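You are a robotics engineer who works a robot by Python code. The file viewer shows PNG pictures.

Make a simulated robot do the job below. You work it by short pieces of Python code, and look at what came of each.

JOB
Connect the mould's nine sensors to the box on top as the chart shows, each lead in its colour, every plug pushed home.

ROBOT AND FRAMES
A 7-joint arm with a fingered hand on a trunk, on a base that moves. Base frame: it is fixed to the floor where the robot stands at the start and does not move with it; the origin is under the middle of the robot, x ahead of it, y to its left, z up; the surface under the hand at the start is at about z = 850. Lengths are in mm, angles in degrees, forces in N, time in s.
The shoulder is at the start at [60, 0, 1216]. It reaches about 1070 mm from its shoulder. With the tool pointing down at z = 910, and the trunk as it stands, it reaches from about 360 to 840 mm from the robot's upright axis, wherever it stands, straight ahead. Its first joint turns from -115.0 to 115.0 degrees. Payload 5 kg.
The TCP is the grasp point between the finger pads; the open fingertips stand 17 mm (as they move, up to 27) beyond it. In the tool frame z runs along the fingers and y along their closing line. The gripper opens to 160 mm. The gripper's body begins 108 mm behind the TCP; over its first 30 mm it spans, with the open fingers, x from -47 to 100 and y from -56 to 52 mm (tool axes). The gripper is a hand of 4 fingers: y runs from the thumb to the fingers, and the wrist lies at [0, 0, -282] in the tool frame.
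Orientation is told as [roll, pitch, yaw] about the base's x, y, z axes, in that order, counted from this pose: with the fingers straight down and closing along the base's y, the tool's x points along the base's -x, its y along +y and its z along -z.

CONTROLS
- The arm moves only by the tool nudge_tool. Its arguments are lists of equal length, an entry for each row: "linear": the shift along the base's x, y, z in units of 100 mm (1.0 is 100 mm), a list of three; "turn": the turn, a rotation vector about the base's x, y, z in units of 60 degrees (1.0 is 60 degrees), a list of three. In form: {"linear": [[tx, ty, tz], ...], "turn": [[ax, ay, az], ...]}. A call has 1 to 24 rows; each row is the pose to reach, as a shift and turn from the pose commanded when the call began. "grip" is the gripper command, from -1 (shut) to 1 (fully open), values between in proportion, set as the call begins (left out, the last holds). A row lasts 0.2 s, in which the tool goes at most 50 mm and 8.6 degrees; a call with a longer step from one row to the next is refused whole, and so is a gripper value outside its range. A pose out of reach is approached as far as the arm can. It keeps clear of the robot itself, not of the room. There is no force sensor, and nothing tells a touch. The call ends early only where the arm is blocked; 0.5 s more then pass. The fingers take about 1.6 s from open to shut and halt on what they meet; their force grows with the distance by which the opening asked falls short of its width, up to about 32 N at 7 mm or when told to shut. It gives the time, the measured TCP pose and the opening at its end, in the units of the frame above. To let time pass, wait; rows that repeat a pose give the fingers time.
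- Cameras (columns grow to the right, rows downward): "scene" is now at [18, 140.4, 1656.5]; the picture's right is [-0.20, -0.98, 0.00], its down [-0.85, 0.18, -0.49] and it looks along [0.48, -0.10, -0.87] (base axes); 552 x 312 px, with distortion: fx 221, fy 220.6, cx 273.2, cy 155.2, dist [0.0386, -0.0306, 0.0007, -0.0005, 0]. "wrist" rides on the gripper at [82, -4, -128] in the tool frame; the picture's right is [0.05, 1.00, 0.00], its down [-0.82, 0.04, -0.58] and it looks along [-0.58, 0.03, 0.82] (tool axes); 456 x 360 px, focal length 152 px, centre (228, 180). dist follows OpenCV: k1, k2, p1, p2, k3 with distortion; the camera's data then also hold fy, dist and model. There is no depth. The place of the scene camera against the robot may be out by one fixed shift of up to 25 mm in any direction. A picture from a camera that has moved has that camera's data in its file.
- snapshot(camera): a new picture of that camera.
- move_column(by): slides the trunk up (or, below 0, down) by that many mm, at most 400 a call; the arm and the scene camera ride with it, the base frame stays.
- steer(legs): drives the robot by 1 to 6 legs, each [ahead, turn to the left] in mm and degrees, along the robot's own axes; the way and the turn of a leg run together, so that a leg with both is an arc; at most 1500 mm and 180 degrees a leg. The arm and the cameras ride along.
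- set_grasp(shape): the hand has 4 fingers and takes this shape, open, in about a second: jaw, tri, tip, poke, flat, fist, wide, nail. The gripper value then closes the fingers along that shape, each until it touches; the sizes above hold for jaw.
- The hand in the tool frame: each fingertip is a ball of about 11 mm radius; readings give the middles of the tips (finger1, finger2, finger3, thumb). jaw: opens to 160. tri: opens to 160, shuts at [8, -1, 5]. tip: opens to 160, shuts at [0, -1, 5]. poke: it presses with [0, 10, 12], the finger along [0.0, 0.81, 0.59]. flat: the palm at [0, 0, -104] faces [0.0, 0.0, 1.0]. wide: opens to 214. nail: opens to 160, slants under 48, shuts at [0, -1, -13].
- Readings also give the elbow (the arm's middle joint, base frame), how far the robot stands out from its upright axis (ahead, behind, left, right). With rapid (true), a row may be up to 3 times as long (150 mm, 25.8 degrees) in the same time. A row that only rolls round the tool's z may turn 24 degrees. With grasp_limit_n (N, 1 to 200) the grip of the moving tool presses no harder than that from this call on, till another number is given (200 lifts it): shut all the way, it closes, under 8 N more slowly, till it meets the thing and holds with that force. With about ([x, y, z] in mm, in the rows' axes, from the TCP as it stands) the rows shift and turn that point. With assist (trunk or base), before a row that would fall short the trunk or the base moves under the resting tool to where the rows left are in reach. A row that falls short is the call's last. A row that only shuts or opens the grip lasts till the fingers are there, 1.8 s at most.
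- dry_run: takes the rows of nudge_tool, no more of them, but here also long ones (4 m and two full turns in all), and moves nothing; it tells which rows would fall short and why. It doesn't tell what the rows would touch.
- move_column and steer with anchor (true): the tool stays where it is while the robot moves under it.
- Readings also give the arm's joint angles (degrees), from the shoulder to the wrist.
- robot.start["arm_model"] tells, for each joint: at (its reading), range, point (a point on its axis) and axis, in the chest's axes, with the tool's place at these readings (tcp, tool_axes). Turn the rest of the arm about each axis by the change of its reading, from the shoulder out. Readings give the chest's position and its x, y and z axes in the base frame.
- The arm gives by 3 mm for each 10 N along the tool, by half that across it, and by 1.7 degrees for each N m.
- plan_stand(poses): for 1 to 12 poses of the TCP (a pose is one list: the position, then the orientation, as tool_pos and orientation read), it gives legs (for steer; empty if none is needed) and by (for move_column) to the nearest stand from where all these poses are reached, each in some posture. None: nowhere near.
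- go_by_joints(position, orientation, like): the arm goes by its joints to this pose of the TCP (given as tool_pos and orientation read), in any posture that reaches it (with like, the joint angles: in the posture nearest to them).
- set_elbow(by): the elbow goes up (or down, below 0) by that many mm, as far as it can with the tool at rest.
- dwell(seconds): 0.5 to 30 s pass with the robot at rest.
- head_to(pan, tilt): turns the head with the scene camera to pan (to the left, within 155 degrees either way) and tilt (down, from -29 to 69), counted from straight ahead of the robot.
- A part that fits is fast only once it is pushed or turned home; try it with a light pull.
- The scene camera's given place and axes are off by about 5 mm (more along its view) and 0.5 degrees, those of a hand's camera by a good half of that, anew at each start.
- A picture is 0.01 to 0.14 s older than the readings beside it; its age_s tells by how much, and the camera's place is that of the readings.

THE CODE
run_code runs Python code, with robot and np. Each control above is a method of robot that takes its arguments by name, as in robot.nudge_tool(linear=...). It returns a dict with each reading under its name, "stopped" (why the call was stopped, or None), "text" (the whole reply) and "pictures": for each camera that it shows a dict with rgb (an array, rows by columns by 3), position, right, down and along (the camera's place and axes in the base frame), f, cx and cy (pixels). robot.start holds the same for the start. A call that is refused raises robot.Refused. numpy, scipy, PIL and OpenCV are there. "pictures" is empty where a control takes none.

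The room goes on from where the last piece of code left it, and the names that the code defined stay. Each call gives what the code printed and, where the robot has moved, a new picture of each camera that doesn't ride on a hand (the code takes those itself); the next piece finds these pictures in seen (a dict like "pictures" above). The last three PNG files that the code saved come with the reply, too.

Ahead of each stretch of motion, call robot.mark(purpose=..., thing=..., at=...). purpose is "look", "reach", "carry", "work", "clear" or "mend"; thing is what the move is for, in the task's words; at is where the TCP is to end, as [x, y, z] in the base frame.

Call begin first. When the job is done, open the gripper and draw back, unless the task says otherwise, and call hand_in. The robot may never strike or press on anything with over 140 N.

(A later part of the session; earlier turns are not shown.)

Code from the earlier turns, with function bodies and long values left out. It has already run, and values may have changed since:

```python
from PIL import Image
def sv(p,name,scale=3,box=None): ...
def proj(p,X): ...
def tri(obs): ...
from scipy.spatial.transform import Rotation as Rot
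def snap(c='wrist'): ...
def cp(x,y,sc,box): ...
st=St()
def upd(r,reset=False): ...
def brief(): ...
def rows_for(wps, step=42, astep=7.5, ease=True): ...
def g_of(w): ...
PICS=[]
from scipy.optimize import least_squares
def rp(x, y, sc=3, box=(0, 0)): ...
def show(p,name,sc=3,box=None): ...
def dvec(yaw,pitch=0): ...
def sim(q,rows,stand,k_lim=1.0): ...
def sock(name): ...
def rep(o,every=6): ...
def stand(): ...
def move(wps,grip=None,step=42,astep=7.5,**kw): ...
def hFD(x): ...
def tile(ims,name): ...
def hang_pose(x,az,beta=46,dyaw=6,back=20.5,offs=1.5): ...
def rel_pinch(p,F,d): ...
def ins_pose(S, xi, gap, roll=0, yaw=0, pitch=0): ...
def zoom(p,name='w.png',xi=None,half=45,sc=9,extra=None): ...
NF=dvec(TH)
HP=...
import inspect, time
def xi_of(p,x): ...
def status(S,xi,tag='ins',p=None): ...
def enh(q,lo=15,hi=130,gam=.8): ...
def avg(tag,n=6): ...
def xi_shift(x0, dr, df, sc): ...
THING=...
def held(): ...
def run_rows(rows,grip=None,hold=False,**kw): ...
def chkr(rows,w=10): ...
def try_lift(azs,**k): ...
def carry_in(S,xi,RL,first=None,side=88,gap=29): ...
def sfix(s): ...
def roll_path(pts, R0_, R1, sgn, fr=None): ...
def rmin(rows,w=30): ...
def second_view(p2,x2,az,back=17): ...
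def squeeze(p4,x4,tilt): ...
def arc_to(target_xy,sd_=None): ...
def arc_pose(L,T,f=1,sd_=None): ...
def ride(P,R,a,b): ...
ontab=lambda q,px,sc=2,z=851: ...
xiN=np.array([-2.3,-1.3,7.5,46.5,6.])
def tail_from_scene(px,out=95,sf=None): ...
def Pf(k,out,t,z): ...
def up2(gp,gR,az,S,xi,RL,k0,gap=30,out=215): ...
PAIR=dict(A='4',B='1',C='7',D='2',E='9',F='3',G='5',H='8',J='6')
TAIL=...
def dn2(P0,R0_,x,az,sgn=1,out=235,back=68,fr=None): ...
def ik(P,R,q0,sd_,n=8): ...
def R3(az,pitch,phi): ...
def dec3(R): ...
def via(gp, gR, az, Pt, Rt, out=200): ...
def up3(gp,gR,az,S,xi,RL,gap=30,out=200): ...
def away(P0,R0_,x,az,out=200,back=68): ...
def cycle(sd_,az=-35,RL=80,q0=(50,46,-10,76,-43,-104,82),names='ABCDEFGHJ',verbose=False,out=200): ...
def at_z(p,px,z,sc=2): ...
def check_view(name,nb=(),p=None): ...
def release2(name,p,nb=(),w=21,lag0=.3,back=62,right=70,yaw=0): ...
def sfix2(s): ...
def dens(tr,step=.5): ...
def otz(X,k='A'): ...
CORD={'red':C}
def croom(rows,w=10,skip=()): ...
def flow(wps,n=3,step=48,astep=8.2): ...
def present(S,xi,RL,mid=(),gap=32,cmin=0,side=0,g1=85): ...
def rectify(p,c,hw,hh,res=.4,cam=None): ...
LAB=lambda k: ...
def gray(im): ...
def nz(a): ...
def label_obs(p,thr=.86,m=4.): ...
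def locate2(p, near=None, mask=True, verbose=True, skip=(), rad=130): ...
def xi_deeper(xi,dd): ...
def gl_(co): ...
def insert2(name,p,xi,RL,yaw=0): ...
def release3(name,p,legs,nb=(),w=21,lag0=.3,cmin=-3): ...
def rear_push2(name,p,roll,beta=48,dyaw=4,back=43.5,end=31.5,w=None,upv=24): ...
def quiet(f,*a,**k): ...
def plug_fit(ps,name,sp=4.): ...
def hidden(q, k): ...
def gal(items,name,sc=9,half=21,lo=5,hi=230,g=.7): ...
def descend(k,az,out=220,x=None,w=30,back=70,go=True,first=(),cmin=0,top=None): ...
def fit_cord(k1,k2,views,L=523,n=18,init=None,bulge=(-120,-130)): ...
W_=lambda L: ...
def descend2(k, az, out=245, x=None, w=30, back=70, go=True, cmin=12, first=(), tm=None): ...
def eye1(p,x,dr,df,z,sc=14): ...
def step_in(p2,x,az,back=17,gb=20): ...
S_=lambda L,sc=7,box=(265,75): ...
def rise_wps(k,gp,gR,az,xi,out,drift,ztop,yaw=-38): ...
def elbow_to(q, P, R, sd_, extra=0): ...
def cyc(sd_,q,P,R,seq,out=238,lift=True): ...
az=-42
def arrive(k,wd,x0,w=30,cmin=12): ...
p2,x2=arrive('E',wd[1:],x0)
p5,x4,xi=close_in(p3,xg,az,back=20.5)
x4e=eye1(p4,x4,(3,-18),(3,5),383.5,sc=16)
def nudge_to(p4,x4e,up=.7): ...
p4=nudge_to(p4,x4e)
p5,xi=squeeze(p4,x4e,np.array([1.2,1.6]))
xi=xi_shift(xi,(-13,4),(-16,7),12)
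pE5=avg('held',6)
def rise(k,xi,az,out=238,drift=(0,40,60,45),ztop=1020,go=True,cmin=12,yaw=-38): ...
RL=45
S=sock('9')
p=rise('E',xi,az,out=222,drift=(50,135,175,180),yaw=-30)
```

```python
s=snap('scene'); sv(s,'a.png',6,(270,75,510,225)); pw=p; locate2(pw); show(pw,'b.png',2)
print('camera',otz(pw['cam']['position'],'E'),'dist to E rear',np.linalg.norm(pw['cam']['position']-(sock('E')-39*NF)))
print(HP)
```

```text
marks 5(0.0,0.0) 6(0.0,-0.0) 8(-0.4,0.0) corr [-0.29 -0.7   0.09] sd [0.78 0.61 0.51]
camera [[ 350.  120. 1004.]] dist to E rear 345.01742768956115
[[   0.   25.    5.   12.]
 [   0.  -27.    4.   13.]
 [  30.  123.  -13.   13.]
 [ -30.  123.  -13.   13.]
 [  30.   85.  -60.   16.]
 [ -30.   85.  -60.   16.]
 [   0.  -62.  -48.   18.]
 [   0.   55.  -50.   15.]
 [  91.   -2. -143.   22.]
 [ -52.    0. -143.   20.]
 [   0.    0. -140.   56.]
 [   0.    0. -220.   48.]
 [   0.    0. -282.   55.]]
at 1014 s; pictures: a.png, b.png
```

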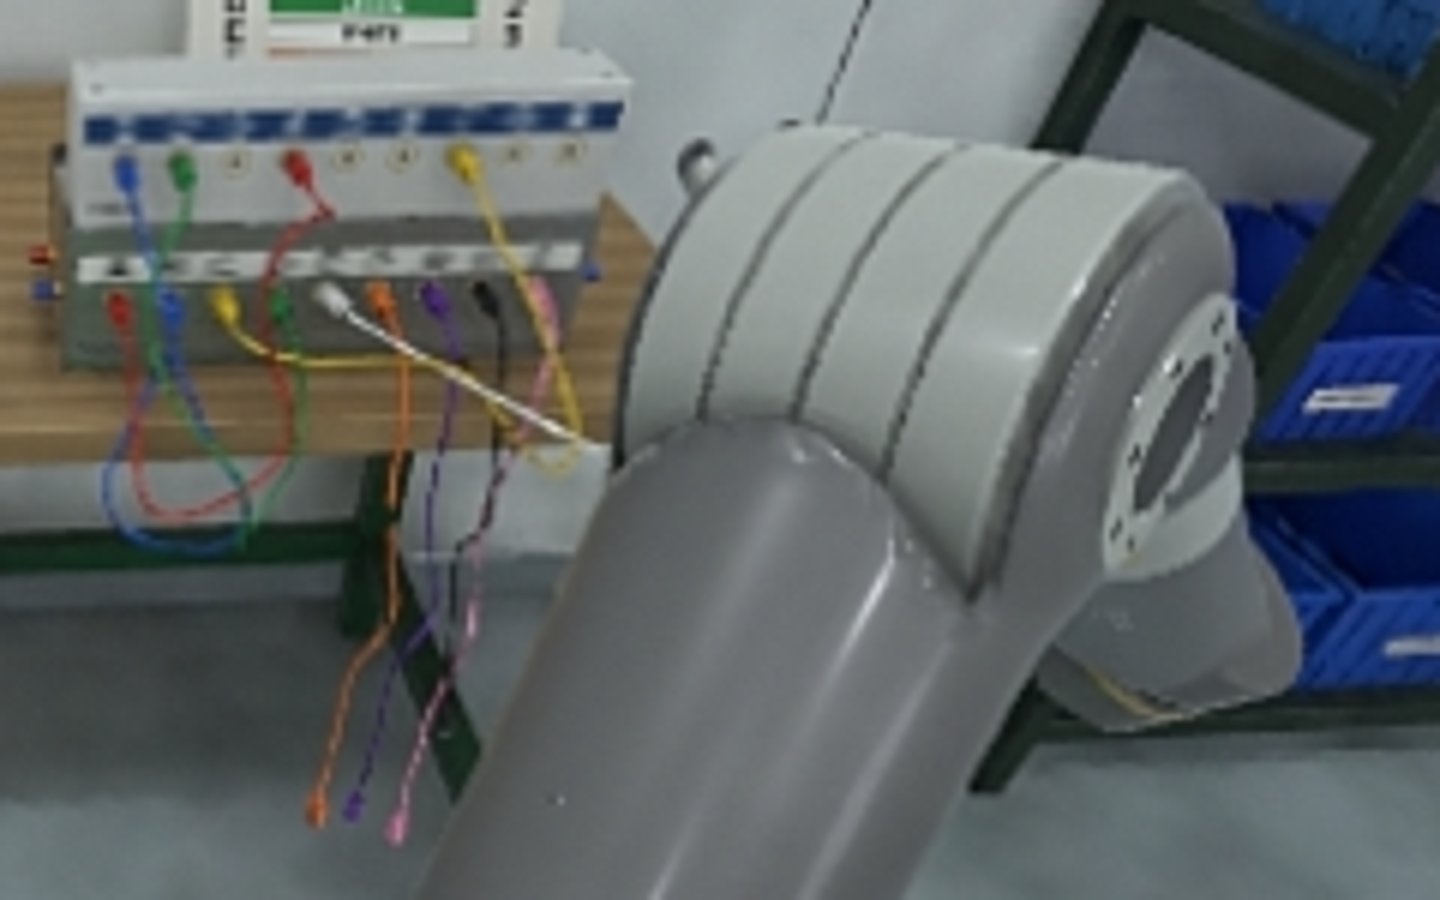

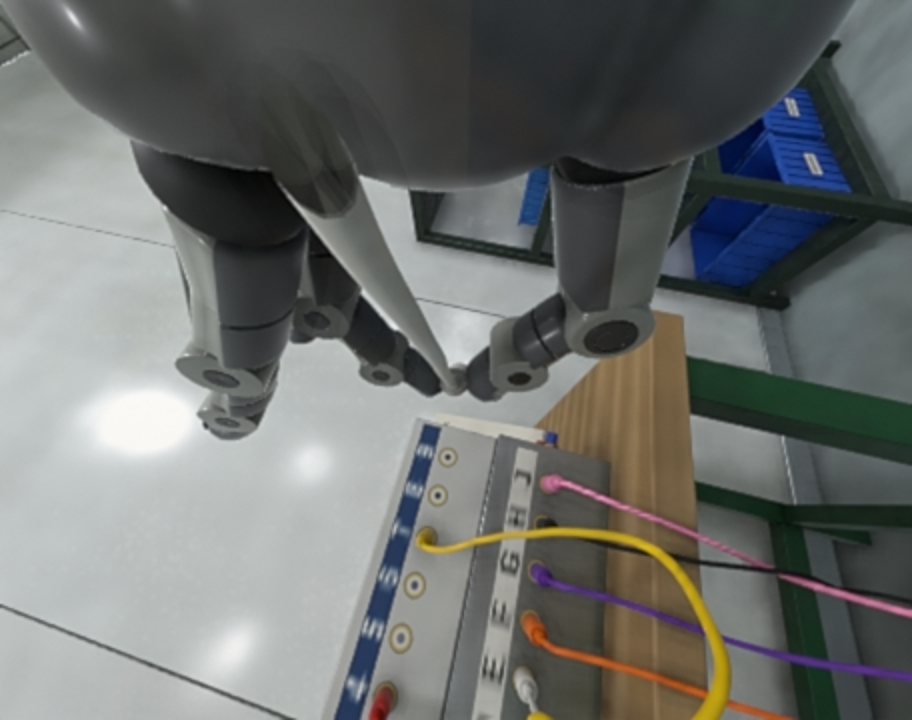

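```python
print(dec3(st.cR),otz(st.cp,'E'))
Pq=Pf('E',245,165,1010)
wu=[(Pf('E',222,168,1015),R3(-25,0,-102)),(Pq,R3(-66,0,-108)),(Pq,R3(-68,0,-160)),(Pq,R3(-68,0,-215))]
rows=flow(wu,n=2); ok=chkr(rows); print(croom(rows))
o=sim(st.r['joint angles'],rows,stand())
for (P,R),a in list(zip(rows,o))[::2]:
    cam_=P+R@np.array([62,0,-132]); v=sock('E')-39*NF-cam_; print(a[0].round(),'cam',otz(cam_,'E')[0],'dist',np.linalg.norm(v).round(),'E in tool',(R.T@v).round())
```

```text
[  18.77    2.91 -100.82] [[ 210.  180. 1020.]]
25 rows maxerr 0  min|q6| 62  maxstep 16  q4max 127 q1 26..71 q5 -39..95 q7 -138..63 end [  27.   29.  -25.  112.   95.  -74. -138.] {'face': (np.float64(139.1), 'f1'), 'table': (np.float64(118.2), 'f1'), 'plug': (np.float64(122.5), 'f3'), 'cord': (np.float64(83.5), 'f1K')}
(77.4, 'red', 'body')
[ 71.  31. -23. 105. -39. -91.  63.] cam [ 351.  137. 1014.] dist 355.0 E in tool [107. -65. 332.]
[ 62.  24. -25. 118. -25. -77.  46.] cam [ 338.   96. 1009.] dist 328.0 E in tool [152. -57. 285.]
[ 52.  19. -25. 125.  -2. -66.  26.] cam [ 316.   61. 1004.] dist 297.0 E in tool [183. -51. 229.]
[ 41.  19. -26. 127.  29. -62.   4.] cam [ 289.   36. 1001.] dist 267.0 E in tool [203. -40. 169.]
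[ 32.  21. -26. 123.  61. -64. -15.] cam [260.  23. 997.] dist 237.0 E in tool [211. -26. 105.]
[ 26.  27. -27. 116.  87. -71. -30.] cam [233.  21. 990.] dist 209.0 E in tool [204. -10.  45.]
[ 26.  28. -26. 114.  92. -73. -46.] cam [233.  24. 977.] dist 205.0 E in tool [195.  52.  33.]
[ 26.  29. -26. 113.  93. -73. -62.] cam [242.  27. 964.] dist 211.0 E in tool [170. 120.  30.]
[ 26.  29. -26. 113.  94. -74. -78.] cam [255.  31. 954.] dist 221.0 E in tool [128. 179.  27.]
[ 26.  29. -26. 112.  95. -74. -94.] cam [270.  35. 949.] dist 236.0 E in tool [ 71. 224.  27.]
[  26.   29.  -25.  112.   95.  -74. -110.] cam [287.  40. 948.] dist 253.0 E in tool [  4. 252.  27.]
[  27.   29.  -25.  112.   95.  -74. -126.] cam [303.  44. 953.] dist 270.0 E in tool [-68. 260.  27.]
[  27.   29.  -25.  112.   95.  -74. -138.] cam [314.  47. 959.] dist 282.0 E in tool [-122.  253.   27.]
at 1014 s; pictures: none, as the robot has not moved
```

```python
wu=[(Pf('E',215,162,1012),R3(-25,0,-102)),(Pq,R3(-66,0,-112)),(Pq,R3(-68,0,-190))]
rows=flow(wu,n=2)
if chkr(rows) and len(rows)<=24:
    robot.mark(purpose='mend',thing='white lead',at=list(Pq))
    run_rows(rows,hold=True); brief(); time.sleep(.6); p=avg('un',2); show(p,'a.png',2); s=snap('scene'); sv(s,'b.png',6,(250,75,490,225))
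```

```text
22 rows maxerr 0  min|q6| 62  maxstep 15  q4max 127 q1 25..71 q5 -39..95 q7 -113..63 end [  26.   29.  -26.  112.   95.  -74. -113.] {'face': (np.float64(139.4), 'f1'), 'table': (np.float64(125.7), 'f1'), 'plug': (np.float64(122.6), 'f1'), 'cord': (np.float64(83.5), 'f1K')}
t 1019.4 pos [77.6, -568.1, 1010.1] ori [-89.3, -80.1, 21.4] w 11.8 cmd-meas [ 0.16  0.82 -0.1 ] q [24.0, 29.5, -28.3, 112.2, 94.9, -72.4, -113.7] stop None
at 1021 s; pictures: scene, a.png, b.png
```

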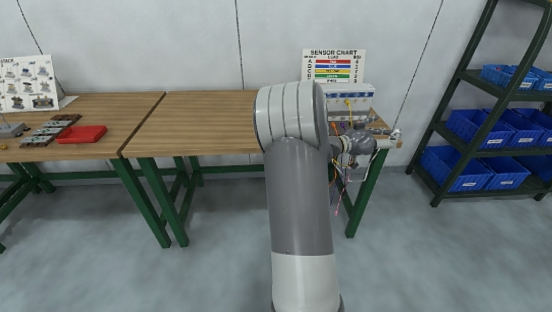

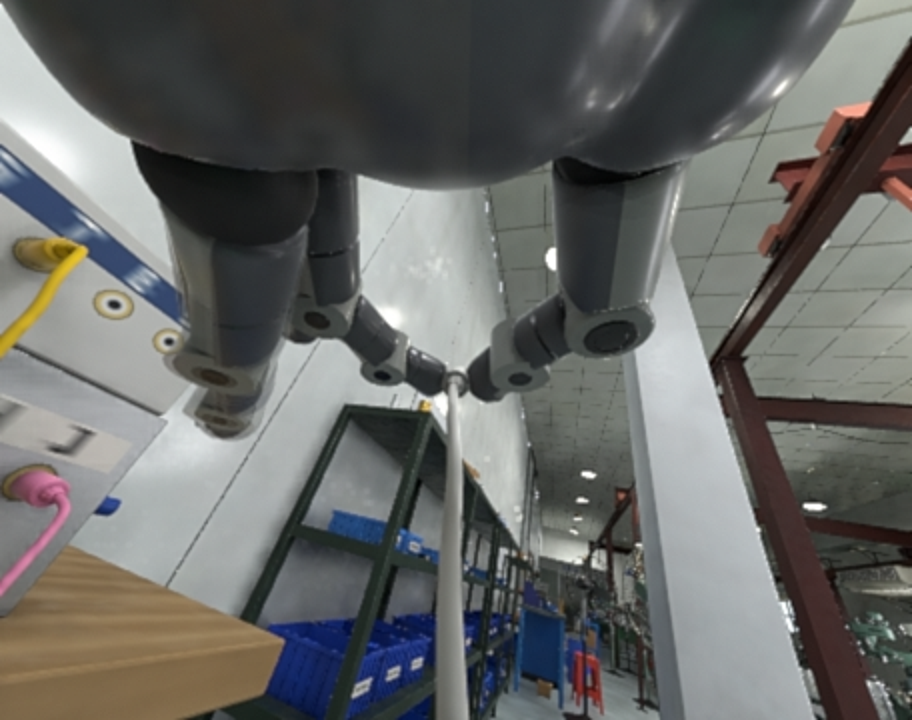

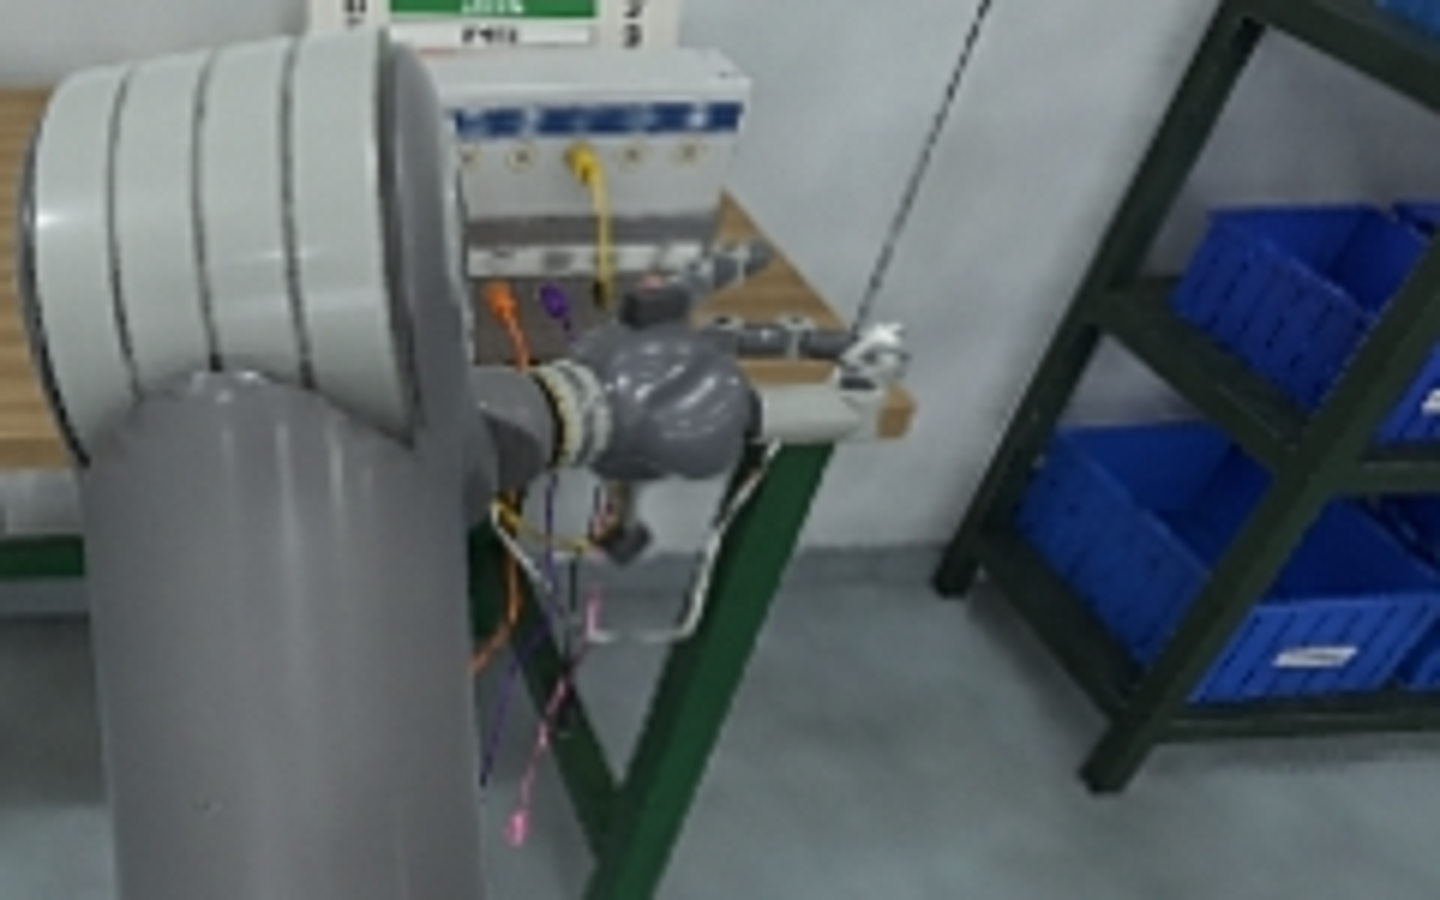

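```python
xi=xi_shift(xi,(-1,3),(-2,9),14); print(xi,dec3(ins_pose(S,xi,30,RL)[1]))
def to9(): return [(Pf('9',235,5,1020),R3(-25,3,-168)),(Pf('9',185,10,1030),R3(18,12,-145)),(*ins_pose(S,xi,85,RL),36),(*ins_pose(S,xi,30,RL),20)]
for hd in (42,5,-10):
    sd2=(-567,-298,hd,954); q_=np.array(st.r['joint angles']); q_[0]-=42-hd; q_,e=ik(st.cp,st.cR,q_,sd2)
    o=sim(q_,rows_for(to9()+[ins_pose(S,xi,-10,RL)]),sd2); print(hd,rep(o))
print(st.r['stands out'],st.r['head pan, tilt'])
```

```text
[ 0.81 -0.43  6.89 49.41  4.92] [  40.64   24.46 -129.29]
42 maxerr 10  min|q6| 54  maxstep 24  q4max 128 q1 25..77 q5 -77..85 q7 -108..94 end [ 76.  72. -11.   9. -77. -97.  94.]
5 maxerr 0  min|q6| 54  maxstep 16  q4max 133 q1 -16..35 q5 -73..89 q7 -108..81 end [ 34.  59. -15.  35. -73. -94.  81.]
-10 maxerr 0  min|q6| 54  maxstep 15  q4max 134 q1 -32..18 q5 -73..92 q7 -108..79 end [ 17.  56. -16.  40. -73. -92.  79.]
[459.0, 302.0, 345.0, 682.0] [-38.0, 38.0]
at 1021 s; pictures: none, as the robot has not moved
```

```python
robot.mark(purpose='carry',thing='white lead',at=list(ins_pose(S,xi,.6,RL)[0]))
r=robot.steer(legs=[[0,-45]],anchor=True); upd(r,True); brief(); print(stand(),held())
r=robot.head_to(pan=-12,tilt=38); upd(r); s=snap('scene'); sv(s,'a.png',2.5)
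```

```text
t 1028.3 pos [78.0, -568.5, 1010.9] ori [-90.8, -80.0, 22.4] w 11.1 cmd-meas [0. 0. 0.] q [-8.9, 25.2, -7.4, 115.3, 99.4, -87.5, -111.1] stop None
(-568.4, -297.4, np.float64(-3.290426097959775), 953.4) True
at 1030 s; pictures: scene, a.png
```

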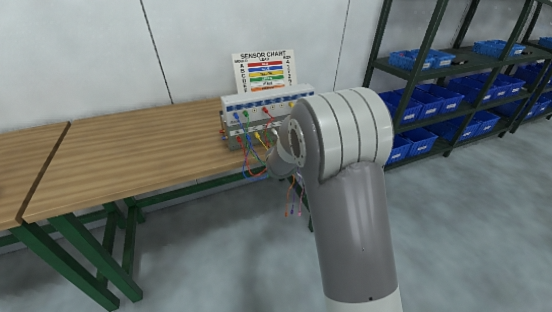

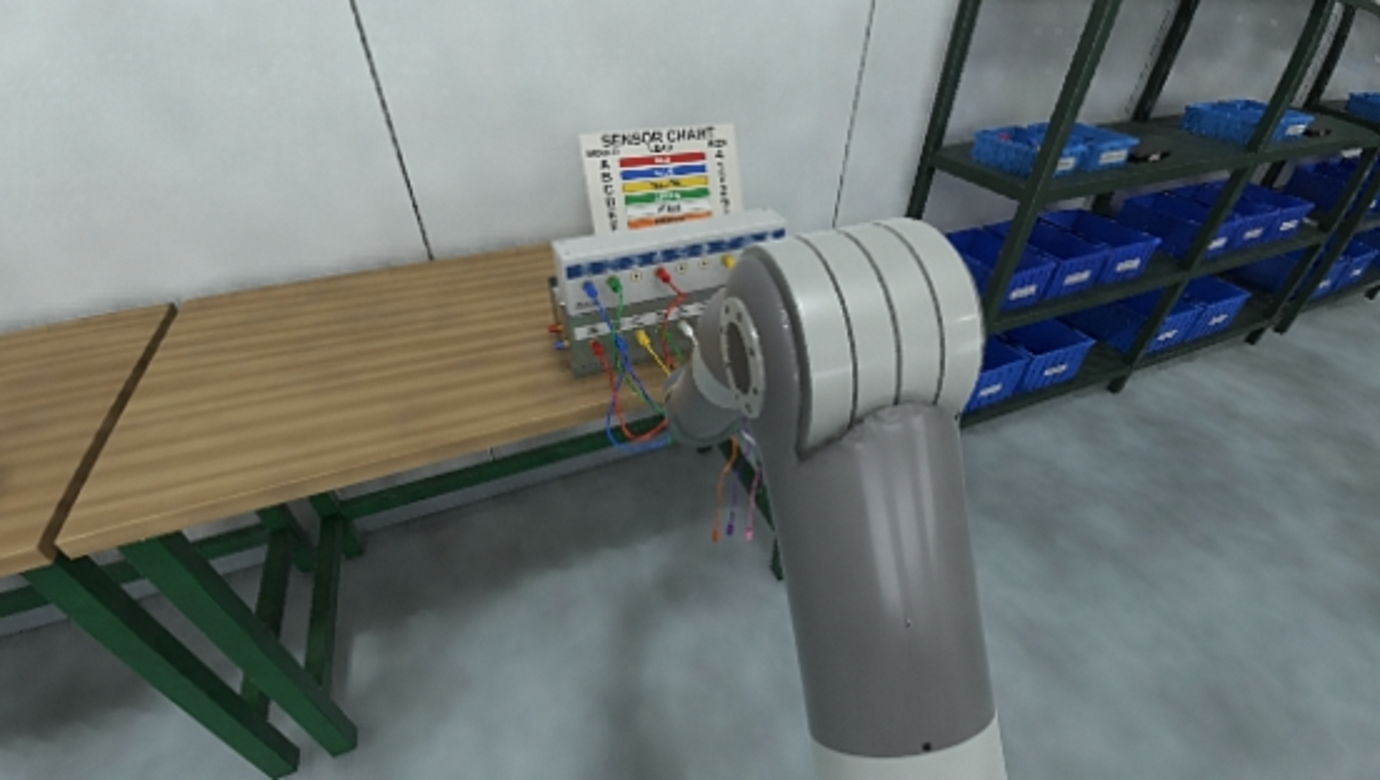

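```python
p=present(S,xi,RL,mid=to9()[:2])
```

```text
21 rows maxerr 0  min|q6| 52  maxstep 17  q4max 133 q1 -8..33 q5 -85..97 q7 -111..71 end [ 31.  48.  -3.  53. -85. -88.  71.] {'face': (np.float64(42.6), 'thumb'), 'table': (np.float64(127.5), 'f1'), 'plug': (np.float64(58.1), 'f1'), 'cord': (np.float64(50.7), 'f1')}
(52.7, 'yellow', 'f1')
t 1034.3 pos [264.5, -544.0, 1027.4] ori [59.4, -35.4, -30.6] w 10.7 cmd-meas [0.02 0.6  0.62] q [30.4, 47.9, -3.6, 53.5, -84.1, -87.7, 70.9] stop None
marks L4(-0.5,-0.1) L5(0.0,-0.0) L6(0.0,-0.0) L7(0.0,-0.1) L9(0.3,-0.0) LD(0.9,-0.1) LF(-0.7,0.1) LG(-0.1,0.1) LH(-0.0,0.1) LJ(-0.1,0.1) 5(0.0,-0.0) 8(-0.0,-0.1) corr [-0.15 -0.6   0.56] sd [0.41 0.24 0.26]
{'gap': 32.9, 'tip_right': 0.88, 'tip_up': 0.77, 'yaw': -0.1, 'pitch': 0.1} lag n,t,z [ 0.9 -0.8 -0.7] w 10.7 [0.6, 14.1, 6.3] [0.2, -16.7, 3.1] dR [-0.19 -0.09 -0.1 ]
at 1034 s; pictures: scene, a.png, b.png
```

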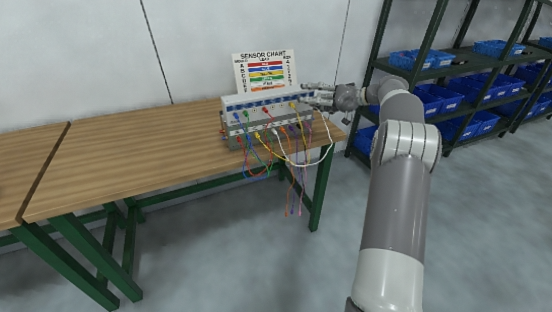

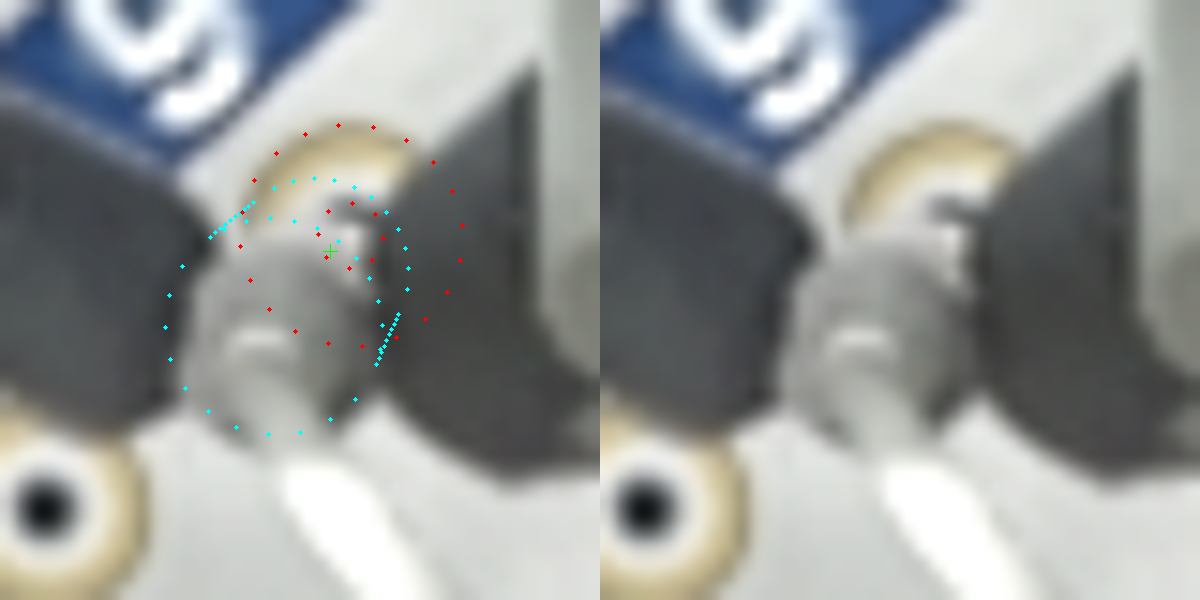

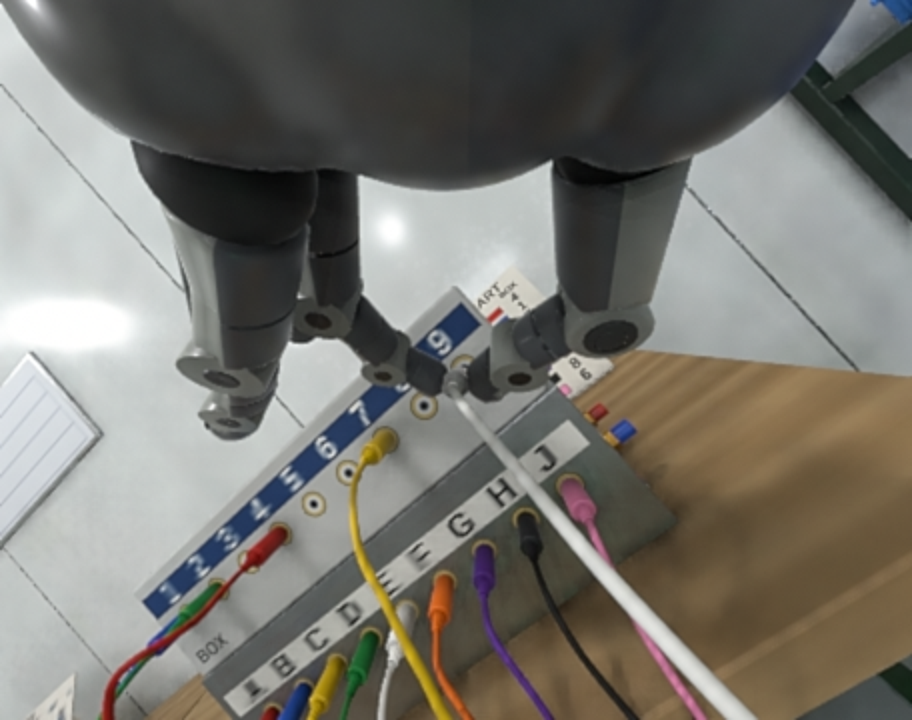

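```python
xi2=xi_shift(xi,(4,15),(-14,29),15); print(xi2); pun=[q for q in PICS if q['tag']=='un'][-1]; p=status(S,xi2,p=avg('ins',8))
a=np.hstack([zoom(enh(p,40,200,1),None,None,half=16,sc=18),zoom(enh(p,40,200,1),None,xi2,half=16,sc=18)]); b=np.hstack([zoom(enh(pun,10,200,1),None,None,half=16,sc=18),zoom(enh(pun,10,200,1),None,xi2,half=16,sc=18)])
Image.fromarray(np.vstack([a,b])).save('a.png')
```

```text
[ 1.85 -0.36  7.85 52.24  2.19]
marks L4(-0.5,-0.1) L5(0.0,-0.0) L6(0.0,-0.0) L7(0.0,-0.1) L9(0.3,-0.0) LD(0.9,-0.1) LF(-0.6,0.1) LG(-0.1,0.1) LH(-0.0,0.1) LJ(-0.1,0.1) 5(0.0,-0.0) 8(-0.0,-0.1) corr [-0.15 -0.59  0.56] sd [0.41 0.24 0.26]
{'gap': 32.9, 'tip_right': -2.36, 'tip_up': -0.23, 'yaw': 3.8, 'pitch': -0.0} lag n,t,z [ 0.9 -0.8 -0.7] w 10.7 [0.6, 14.1, 6.3] [0.2, -16.7, 3.1] dR [-0.18 -0.09 -0.1 ]
at 1034 s; pictures: a.png
```

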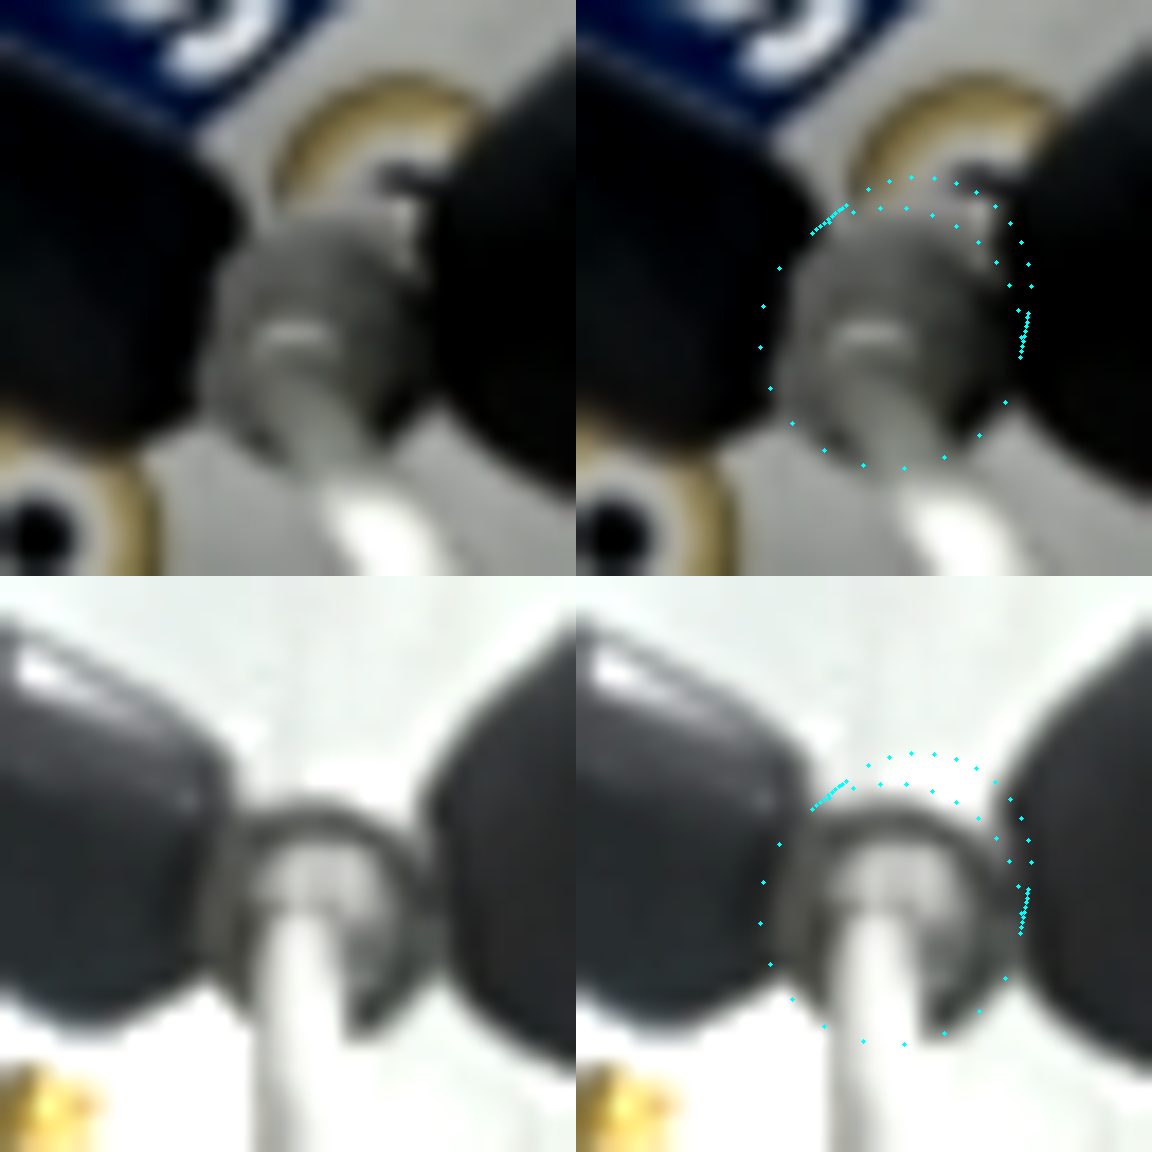

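```python
xi=xi_deeper(xi_shift(xi2,(1,3),(10,7),18),1.5); print(xi)
p=insert2('9',p,xi,RL); brief()
```

```text
[ 1.28 -0.57  9.29 52.79  3.47]
gap 16.7 tip [-0.3  0.4] lag 0.6 -0.6 -1.2 f3 27.3 yaw 0.3 pitch 0.0 [0.6, 14.1, 6.3] [0.2, -16.7, 3.1]
gap 7.5 tip [-0.4 -0.7] lag 2.1 -0.3 -0.2 f3 18.1 yaw 0.3 pitch -0.0 [0.6, 14.1, 6.3] [0.2, -16.7, 3.1]
gap 1.1 tip [1.3 0.9] lag 4.7 -2.2 -1.0 f3 11.7 yaw 0.4 pitch -0.1 [-0.2, 15.0, 4.6] [-0.1, -16.3, 3.1]
gap -3.0 tip [ 0.3 -0.1] lag 5.6 -2.1 -0.4 f3 7.7 yaw 0.3 pitch -0.0 [-0.2, 15.0, 4.6] [0.0, -15.3, 1.8]
gap -3.5 tip [ 0.5 -0.2] lag 7.6 -2.6 -0.2 f3 7.1 yaw 0.4 pitch -0.1 [-0.2, 15.0, 4.6] [0.0, -15.3, 1.8]
t 1039.4 pos [297.6, -540.3, 1028.7] ori [60.7, -36.1, -34.2] w 11.6 cmd-meas [7.71 2.7  0.25] q [28.2, 51.4, -4.5, 48.0, -84.1, -83.3, 72.4] stop None
at 1039 s; pictures: scene, a.png
```

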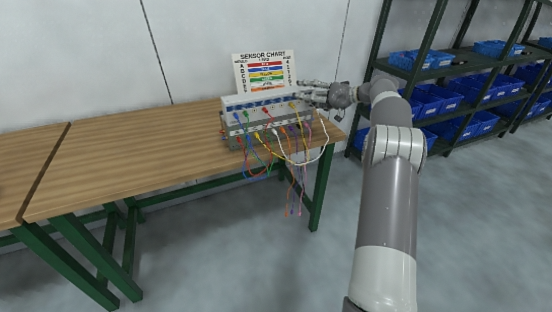

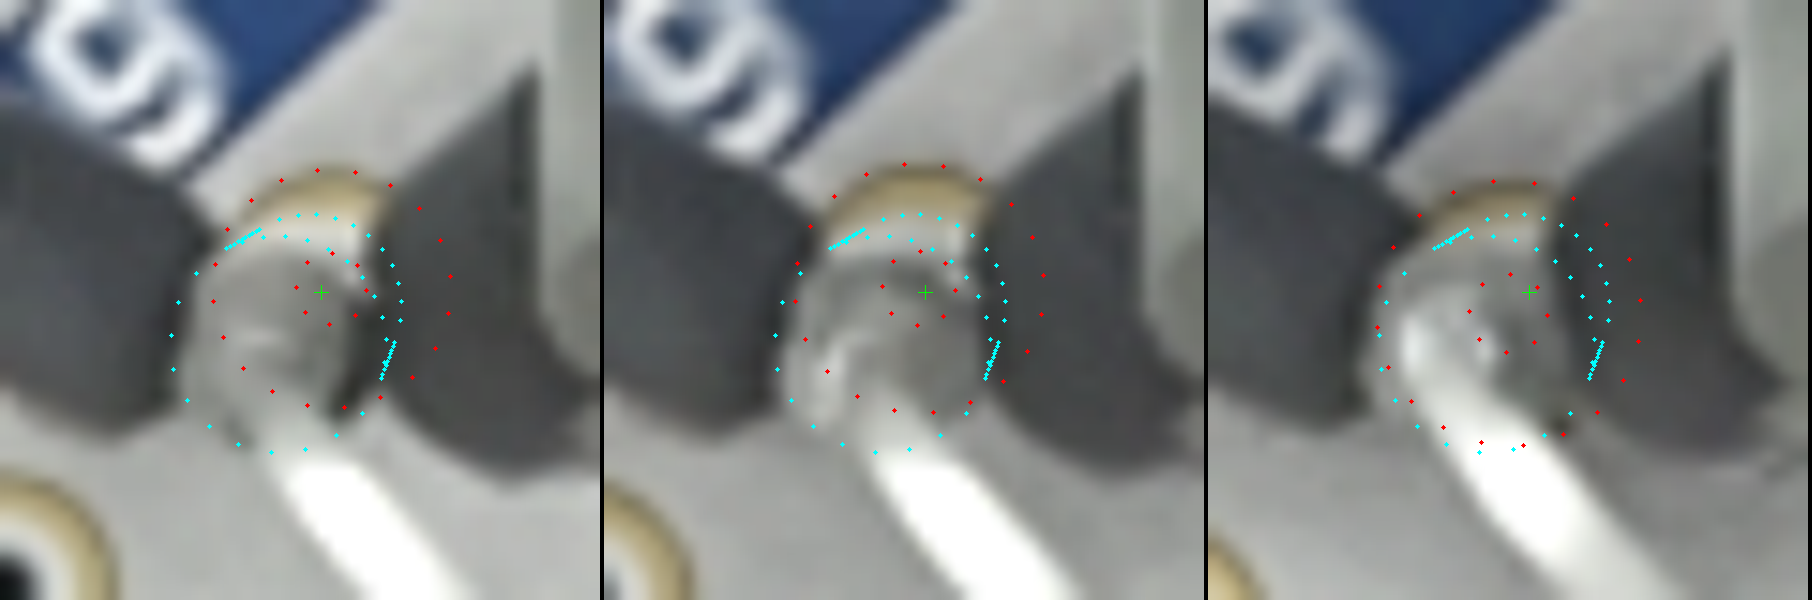

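```python
p=release3('9',p,[(14,15,16),(58,52,50)],nb=('7',),lag0=.5); pc9=p
pE=[q for q in PICS if q['tag']=='ins' and 'nobs' in q][-5]
gal([[(pE,'E'),(pE,'C'),(pE,'7'),(pE,'F')],[(pc9,'9'),(pc9,'J'),(pc9,'H'),(pc9,'G')]],'c.png',sc=9,half=24)
```

```text
(62.3, 'yellow', 'f2K') {'face': (12.8, 'thumb'), 'table': (144.2, 'thumbP'), 'plug': (55.9, 'f2'), 'cord': (61.2, 'f2')}
eased lag [ 1.3 -2.  -0.1] moved back 0.8
t 1043.0 pos [244.4, -599.0, 1077.1] ori [60.9, -36.0, -34.5] w 21.4 cmd-meas [2.5  1.99 1.85] q [35.2, 48.5, -3.2, 46.2, -82.8, -92.2, 78.1] stop None
marks L6(0.1,0.0) L7(0.1,-0.1) L8(0.0,0.0) L9(-0.0,-0.1) LG(0.3,0.2) LJ(-0.1,0.1) 5(-0.0,0.0) 6(-0.0,-0.0) 8(-0.0,0.0) corr [ 0.19 -0.81  0.44] sd [0.55 0.27 0.3 ]
9 gap,right,up,yaw,pitch [ 3.39  0.23  0.01 -1.24  0.28] rms 6.2
7 gap,right,up,yaw,pitch [ 0.43 -0.09 -0.08  0.    0.66] rms 7.1
at 1043 s; pictures: scene, a.png, b.png, c.png
```

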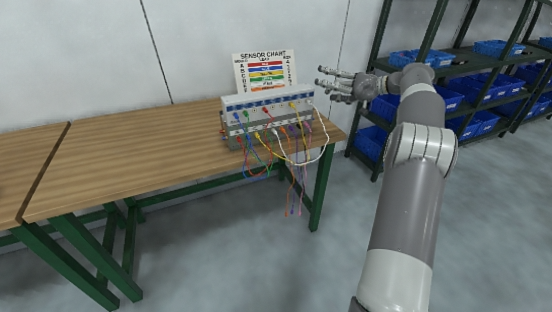

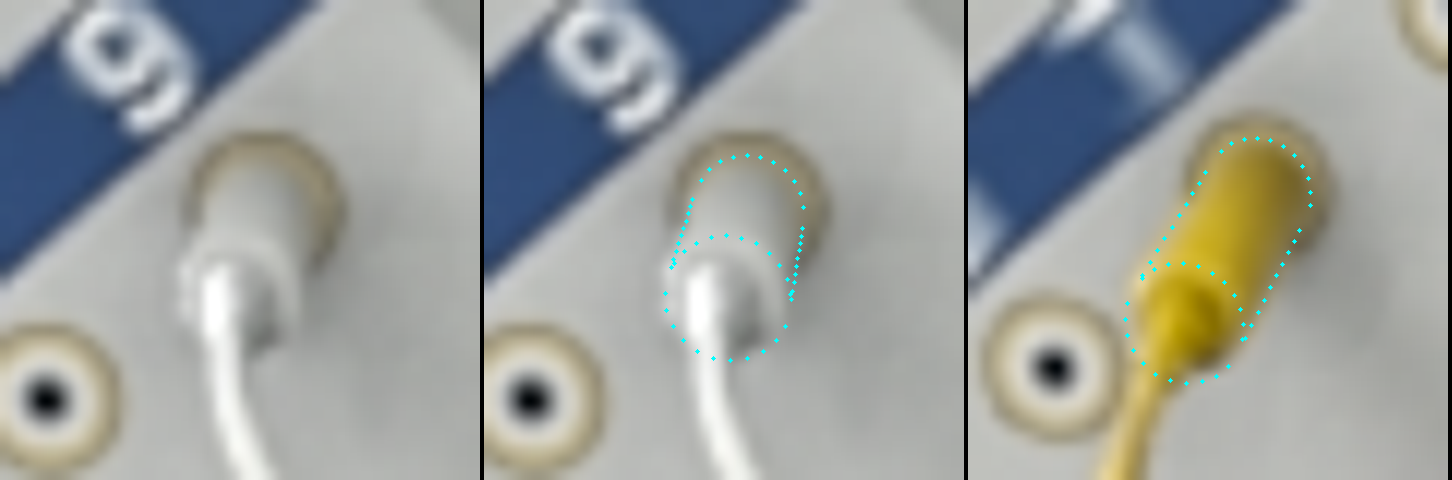

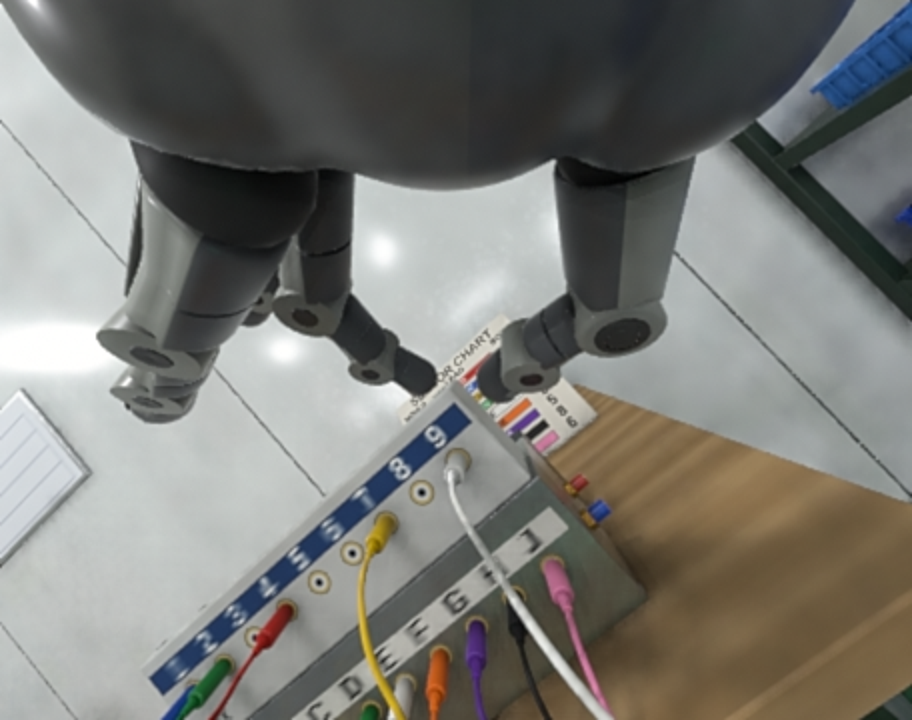

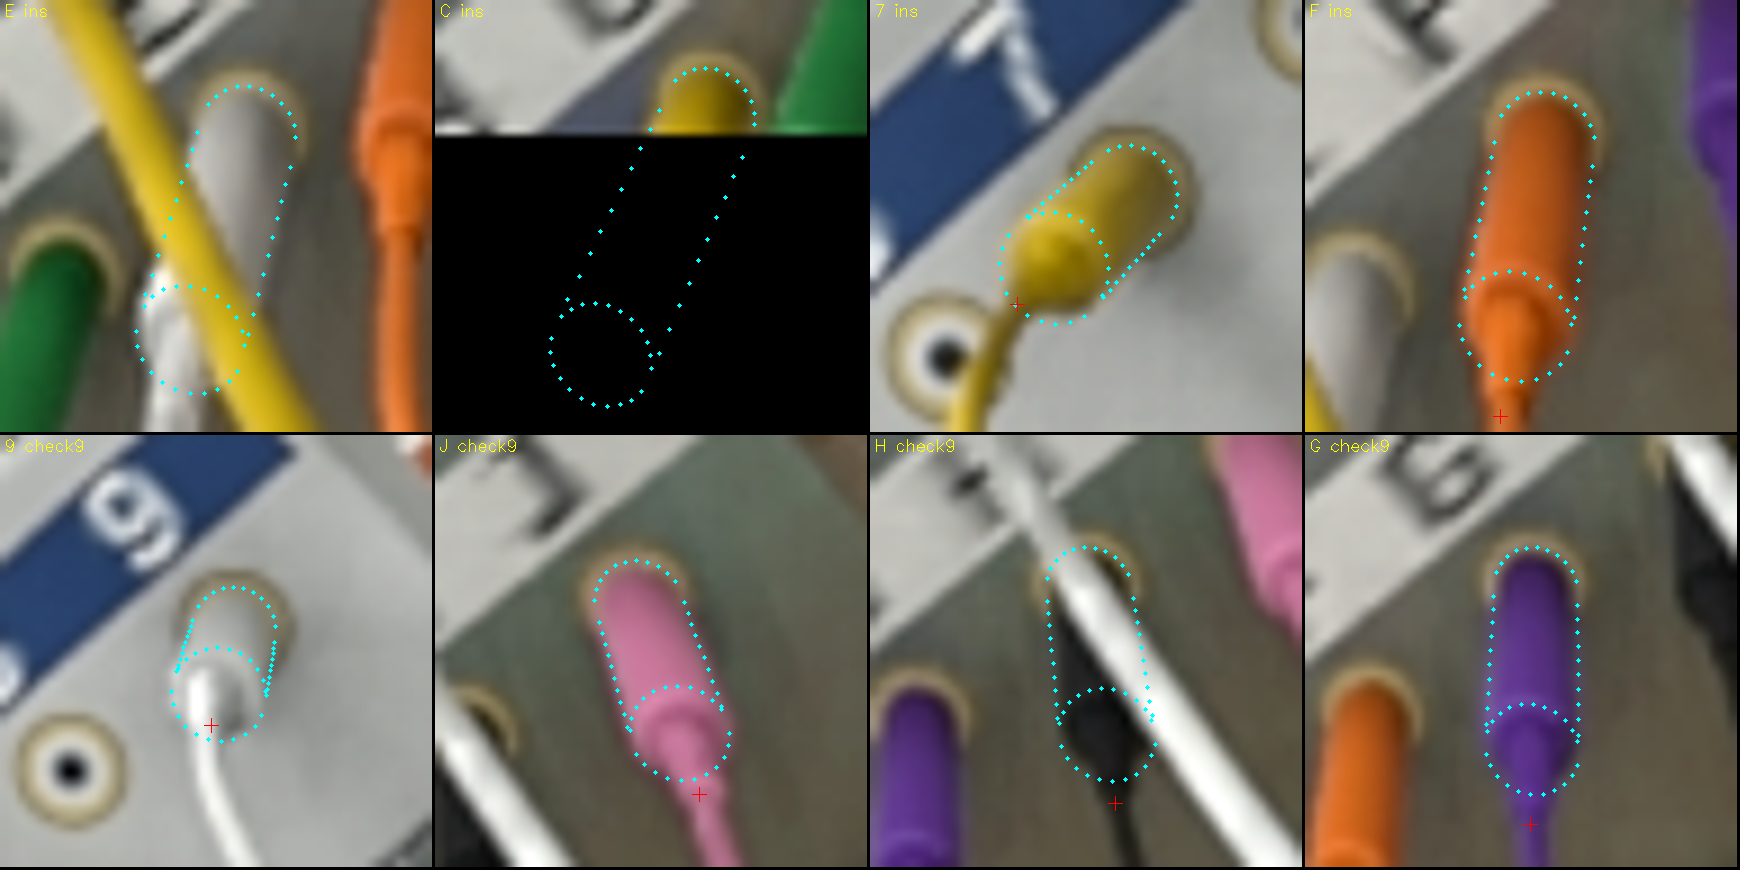

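```python
s9=seen['scene']; sv(s9,'a.png',8,(215,85,355,225))
```

```text
at 1043 s; pictures: a.png
```

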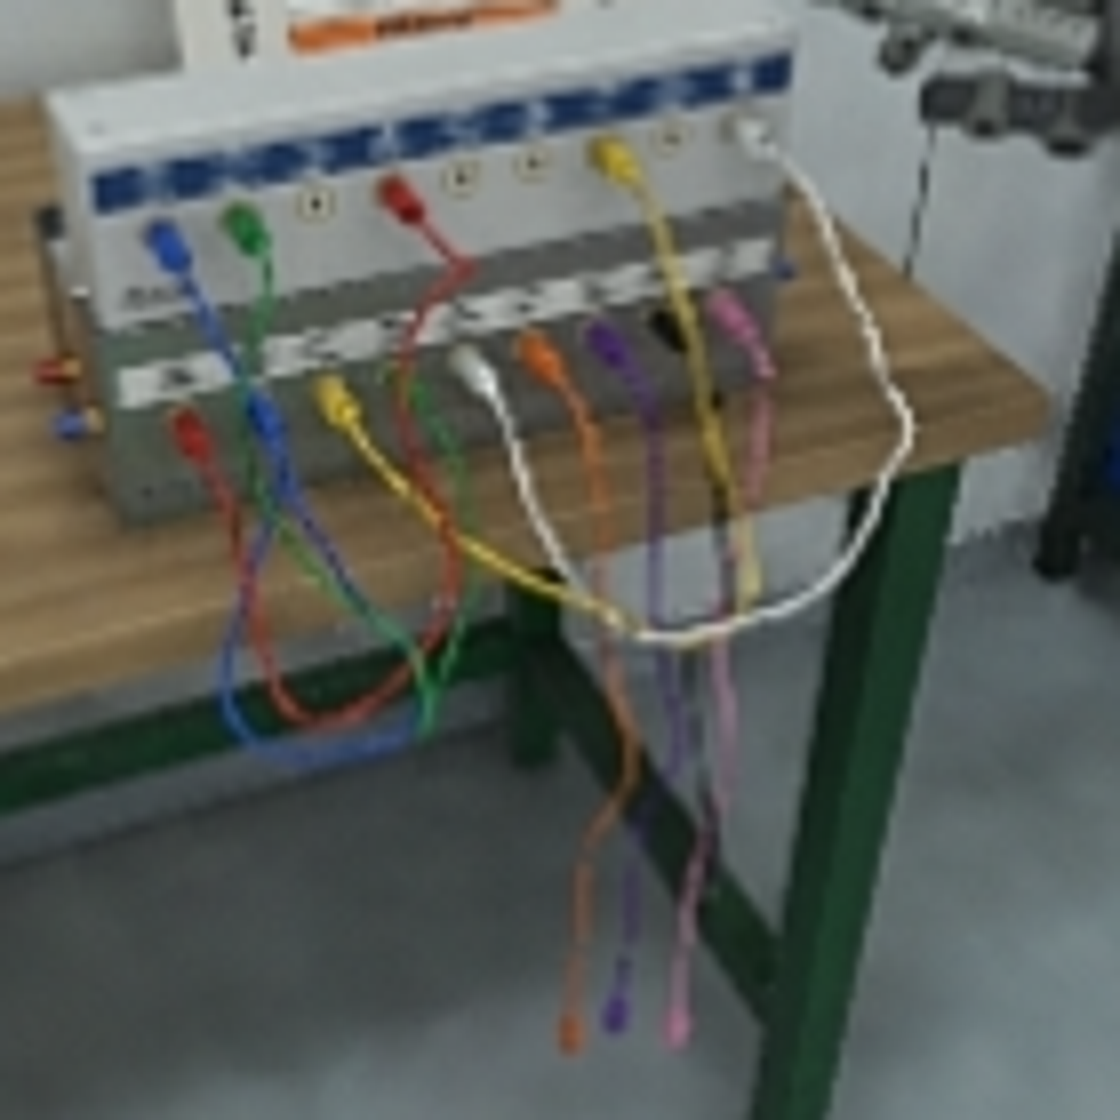

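```python
B9=(215,85); S8=lambda L:[cp(*a,8,B9) for a in L]
obs9=[('3',(315,203)),('5',(461,176)),('6',(532,162)),('8',(672,138))]
f_=lambda d:np.concatenate([proj({**s9,'position':np.array(s9['position'])+d},sock(k))[0]-cp(*px,8,B9) for k,px in obs9]+[(d-Rot.from_euler('z',-45,degrees=True).apply([-3.6,10.9,-2.6]))/20])
r_=least_squares(f_,[4,11,-3.]); SSH=r_.x; print(SSH,r_.fun.round(2)); sf=sfix2(s9)
X,C=fit_cord('9','E',[(sf,S8([(778,158),(815,205),(850,285),(880,365),(905,425),(895,470),(865,535),(820,588),(750,620),(680,636),(630,632),(580,592),(540,525),(512,450),(495,400)]),True),(pc9['cam'],W_([(453,490),(468,530),(505,588),(555,655),(606,715)]),False)]); print(otz(X).T); CORD['white']=C
X,C=fit_cord('7','C',[(sf,S8([(637,185),(665,250),(695,350),(720,450),(745,540),(750,590),(725,628),(680,640),(620,618),(540,582),(470,545),(410,492),(358,432)]),True),(pc9['cam'],W_([(370,555),(362,590),(366,635),(380,680),(400,716)]),False)]); print(otz(X).T); CORD['yellow']=C
pE2=p2
for k,a,b in (('F',(571,1032),(393,553)),('G',(615,1013),(357,590)),('J',(678,1027),(308,588))):
    X,res=tri([(sf,*cp(*a,8,B9)),(pE2['cam'],*rp(*b,2))]); print(k,X.round(),res,np.round(TAIL[k])); TAIL[k]=list(X-[0,0,2])
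az=-42; x0=np.array([*TAIL['F'],0,0.]); gp,gR=hang_pose(x0,az,beta=48.5,dyaw=6,back=21.5,offs=.7)
wd=rise_wps('F',gp,gR,az,xiN,245,(-35,-15,40,90),1030)[::-1]+[(gp-70*dvec(az),gR)]
rows=flow(wd); chkr(rows,30); print(croom(rows,30))
```

```text
[ 3.41 10.97 -6.44] [-0.16 -0.08  0.14 -0.02  0.18  0.12 -0.16  0.02 -0.09  0.04 -0.19]
rms 0.18
[[  39.   69.   93.  111.  128.  147.  160.  168.  173.  172.  164.  156.  143.  124.  103.   83.   62.   39.]
 [ 320.  323.  326.  331.  338.  345.  340.  325.  307.  283.  256.  227.  200.  181.  170.  165.  163.  160.]
 [1024. 1017. 1000.  975.  950.  927.  901.  876.  853.  834.  823.  816.  816.  830.  850.  873.  895.  914.]]
rms 0.24
[[  39.   66.   88.  101.  113.  129.  152.  179.  205.  219.  198.  170.  143.  116.   92.   71.   54.   39.]
 [ 240.  238.  240.  244.  248.  250.  249.  242.  228.  203.  185.  173.  162.  146.  128.  111.   96.   80.]
 [1024. 1011.  992.  965.  939.  913.  894.  883.  879.  873.  862.  857.  853.  852.  859.  873.  893.  914.]]
F [ 229. -432.  389.] [array([-0.1,  0.5]), array([ 0.1, -3. ])] [ 227. -432.  386.]
G [ 234. -467.  390.] [array([-0.1,  0.6]), array([ 0.1, -3.4])] [ 231. -466.  389.]
J [ 219. -510.  378.] [array([-0.1,  0.7]), array([ 0.4, -3.4])] [ 218. -509.  377.]
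27 rows maxerr 0  min|q6| 76  maxstep 15  q4max 141 q1 24..40 q5 -82..70 q7 27..75 end [ 24.  97.  47.  78.  68. -78.  51.] {'face': (np.float64(79.0), 'thumb'), 'table': (np.float64(144.1), 'f2'), 'plug': (np.float64(75.7), 'thumb'), 'cord': (np.float64(66.6), 'thumb')}
(17.6, 'yellow', 'f2')
at 1043 s; pictures: none, as the robot has not moved
```

```python
robot.mark(purpose='reach',thing=THING['F'],at=list(gp))
rows=flow([wd[0]],n=2)
if chkr(rows,30) and croom(rows,30)[0]>5:
    run_rows(rows,grip=g_of(30),grasp_limit_n=200); brief(); pm=avg('up',3); locate2(pm); show(pm,'a.png',2)
```

```text
7 rows maxerr 0  min|q6| 76  maxstep 17  q4max 123 q1 35..40 q5 -81..-42 q7 46..73 end [ 40.  16.   1. 123. -42. -77.  46.] {'face': (np.float64(82.2), 'thumb'), 'table': (np.float64(179.9), 'thumb'), 'plug': (np.float64(76.3), 'thumb'), 'cord': (np.float64(67.6), 'thumb')}
t 1044.9 pos [85.9, -530.4, 1030.1] ori [87.4, -11.5, -77.1] w 31.1 cmd-meas [-0.4 -0.7 -0.1] q [40.6, 16.0, 1.7, 123.4, -41.7, -77.3, 45.7] stop None
marks 5(0.0,-0.1) 6(-0.1,0.2) corr [ 0.1  -1.6   0.58] sd [0.79 1.   0.65]
at 1045 s; pictures: scene, a.png
```

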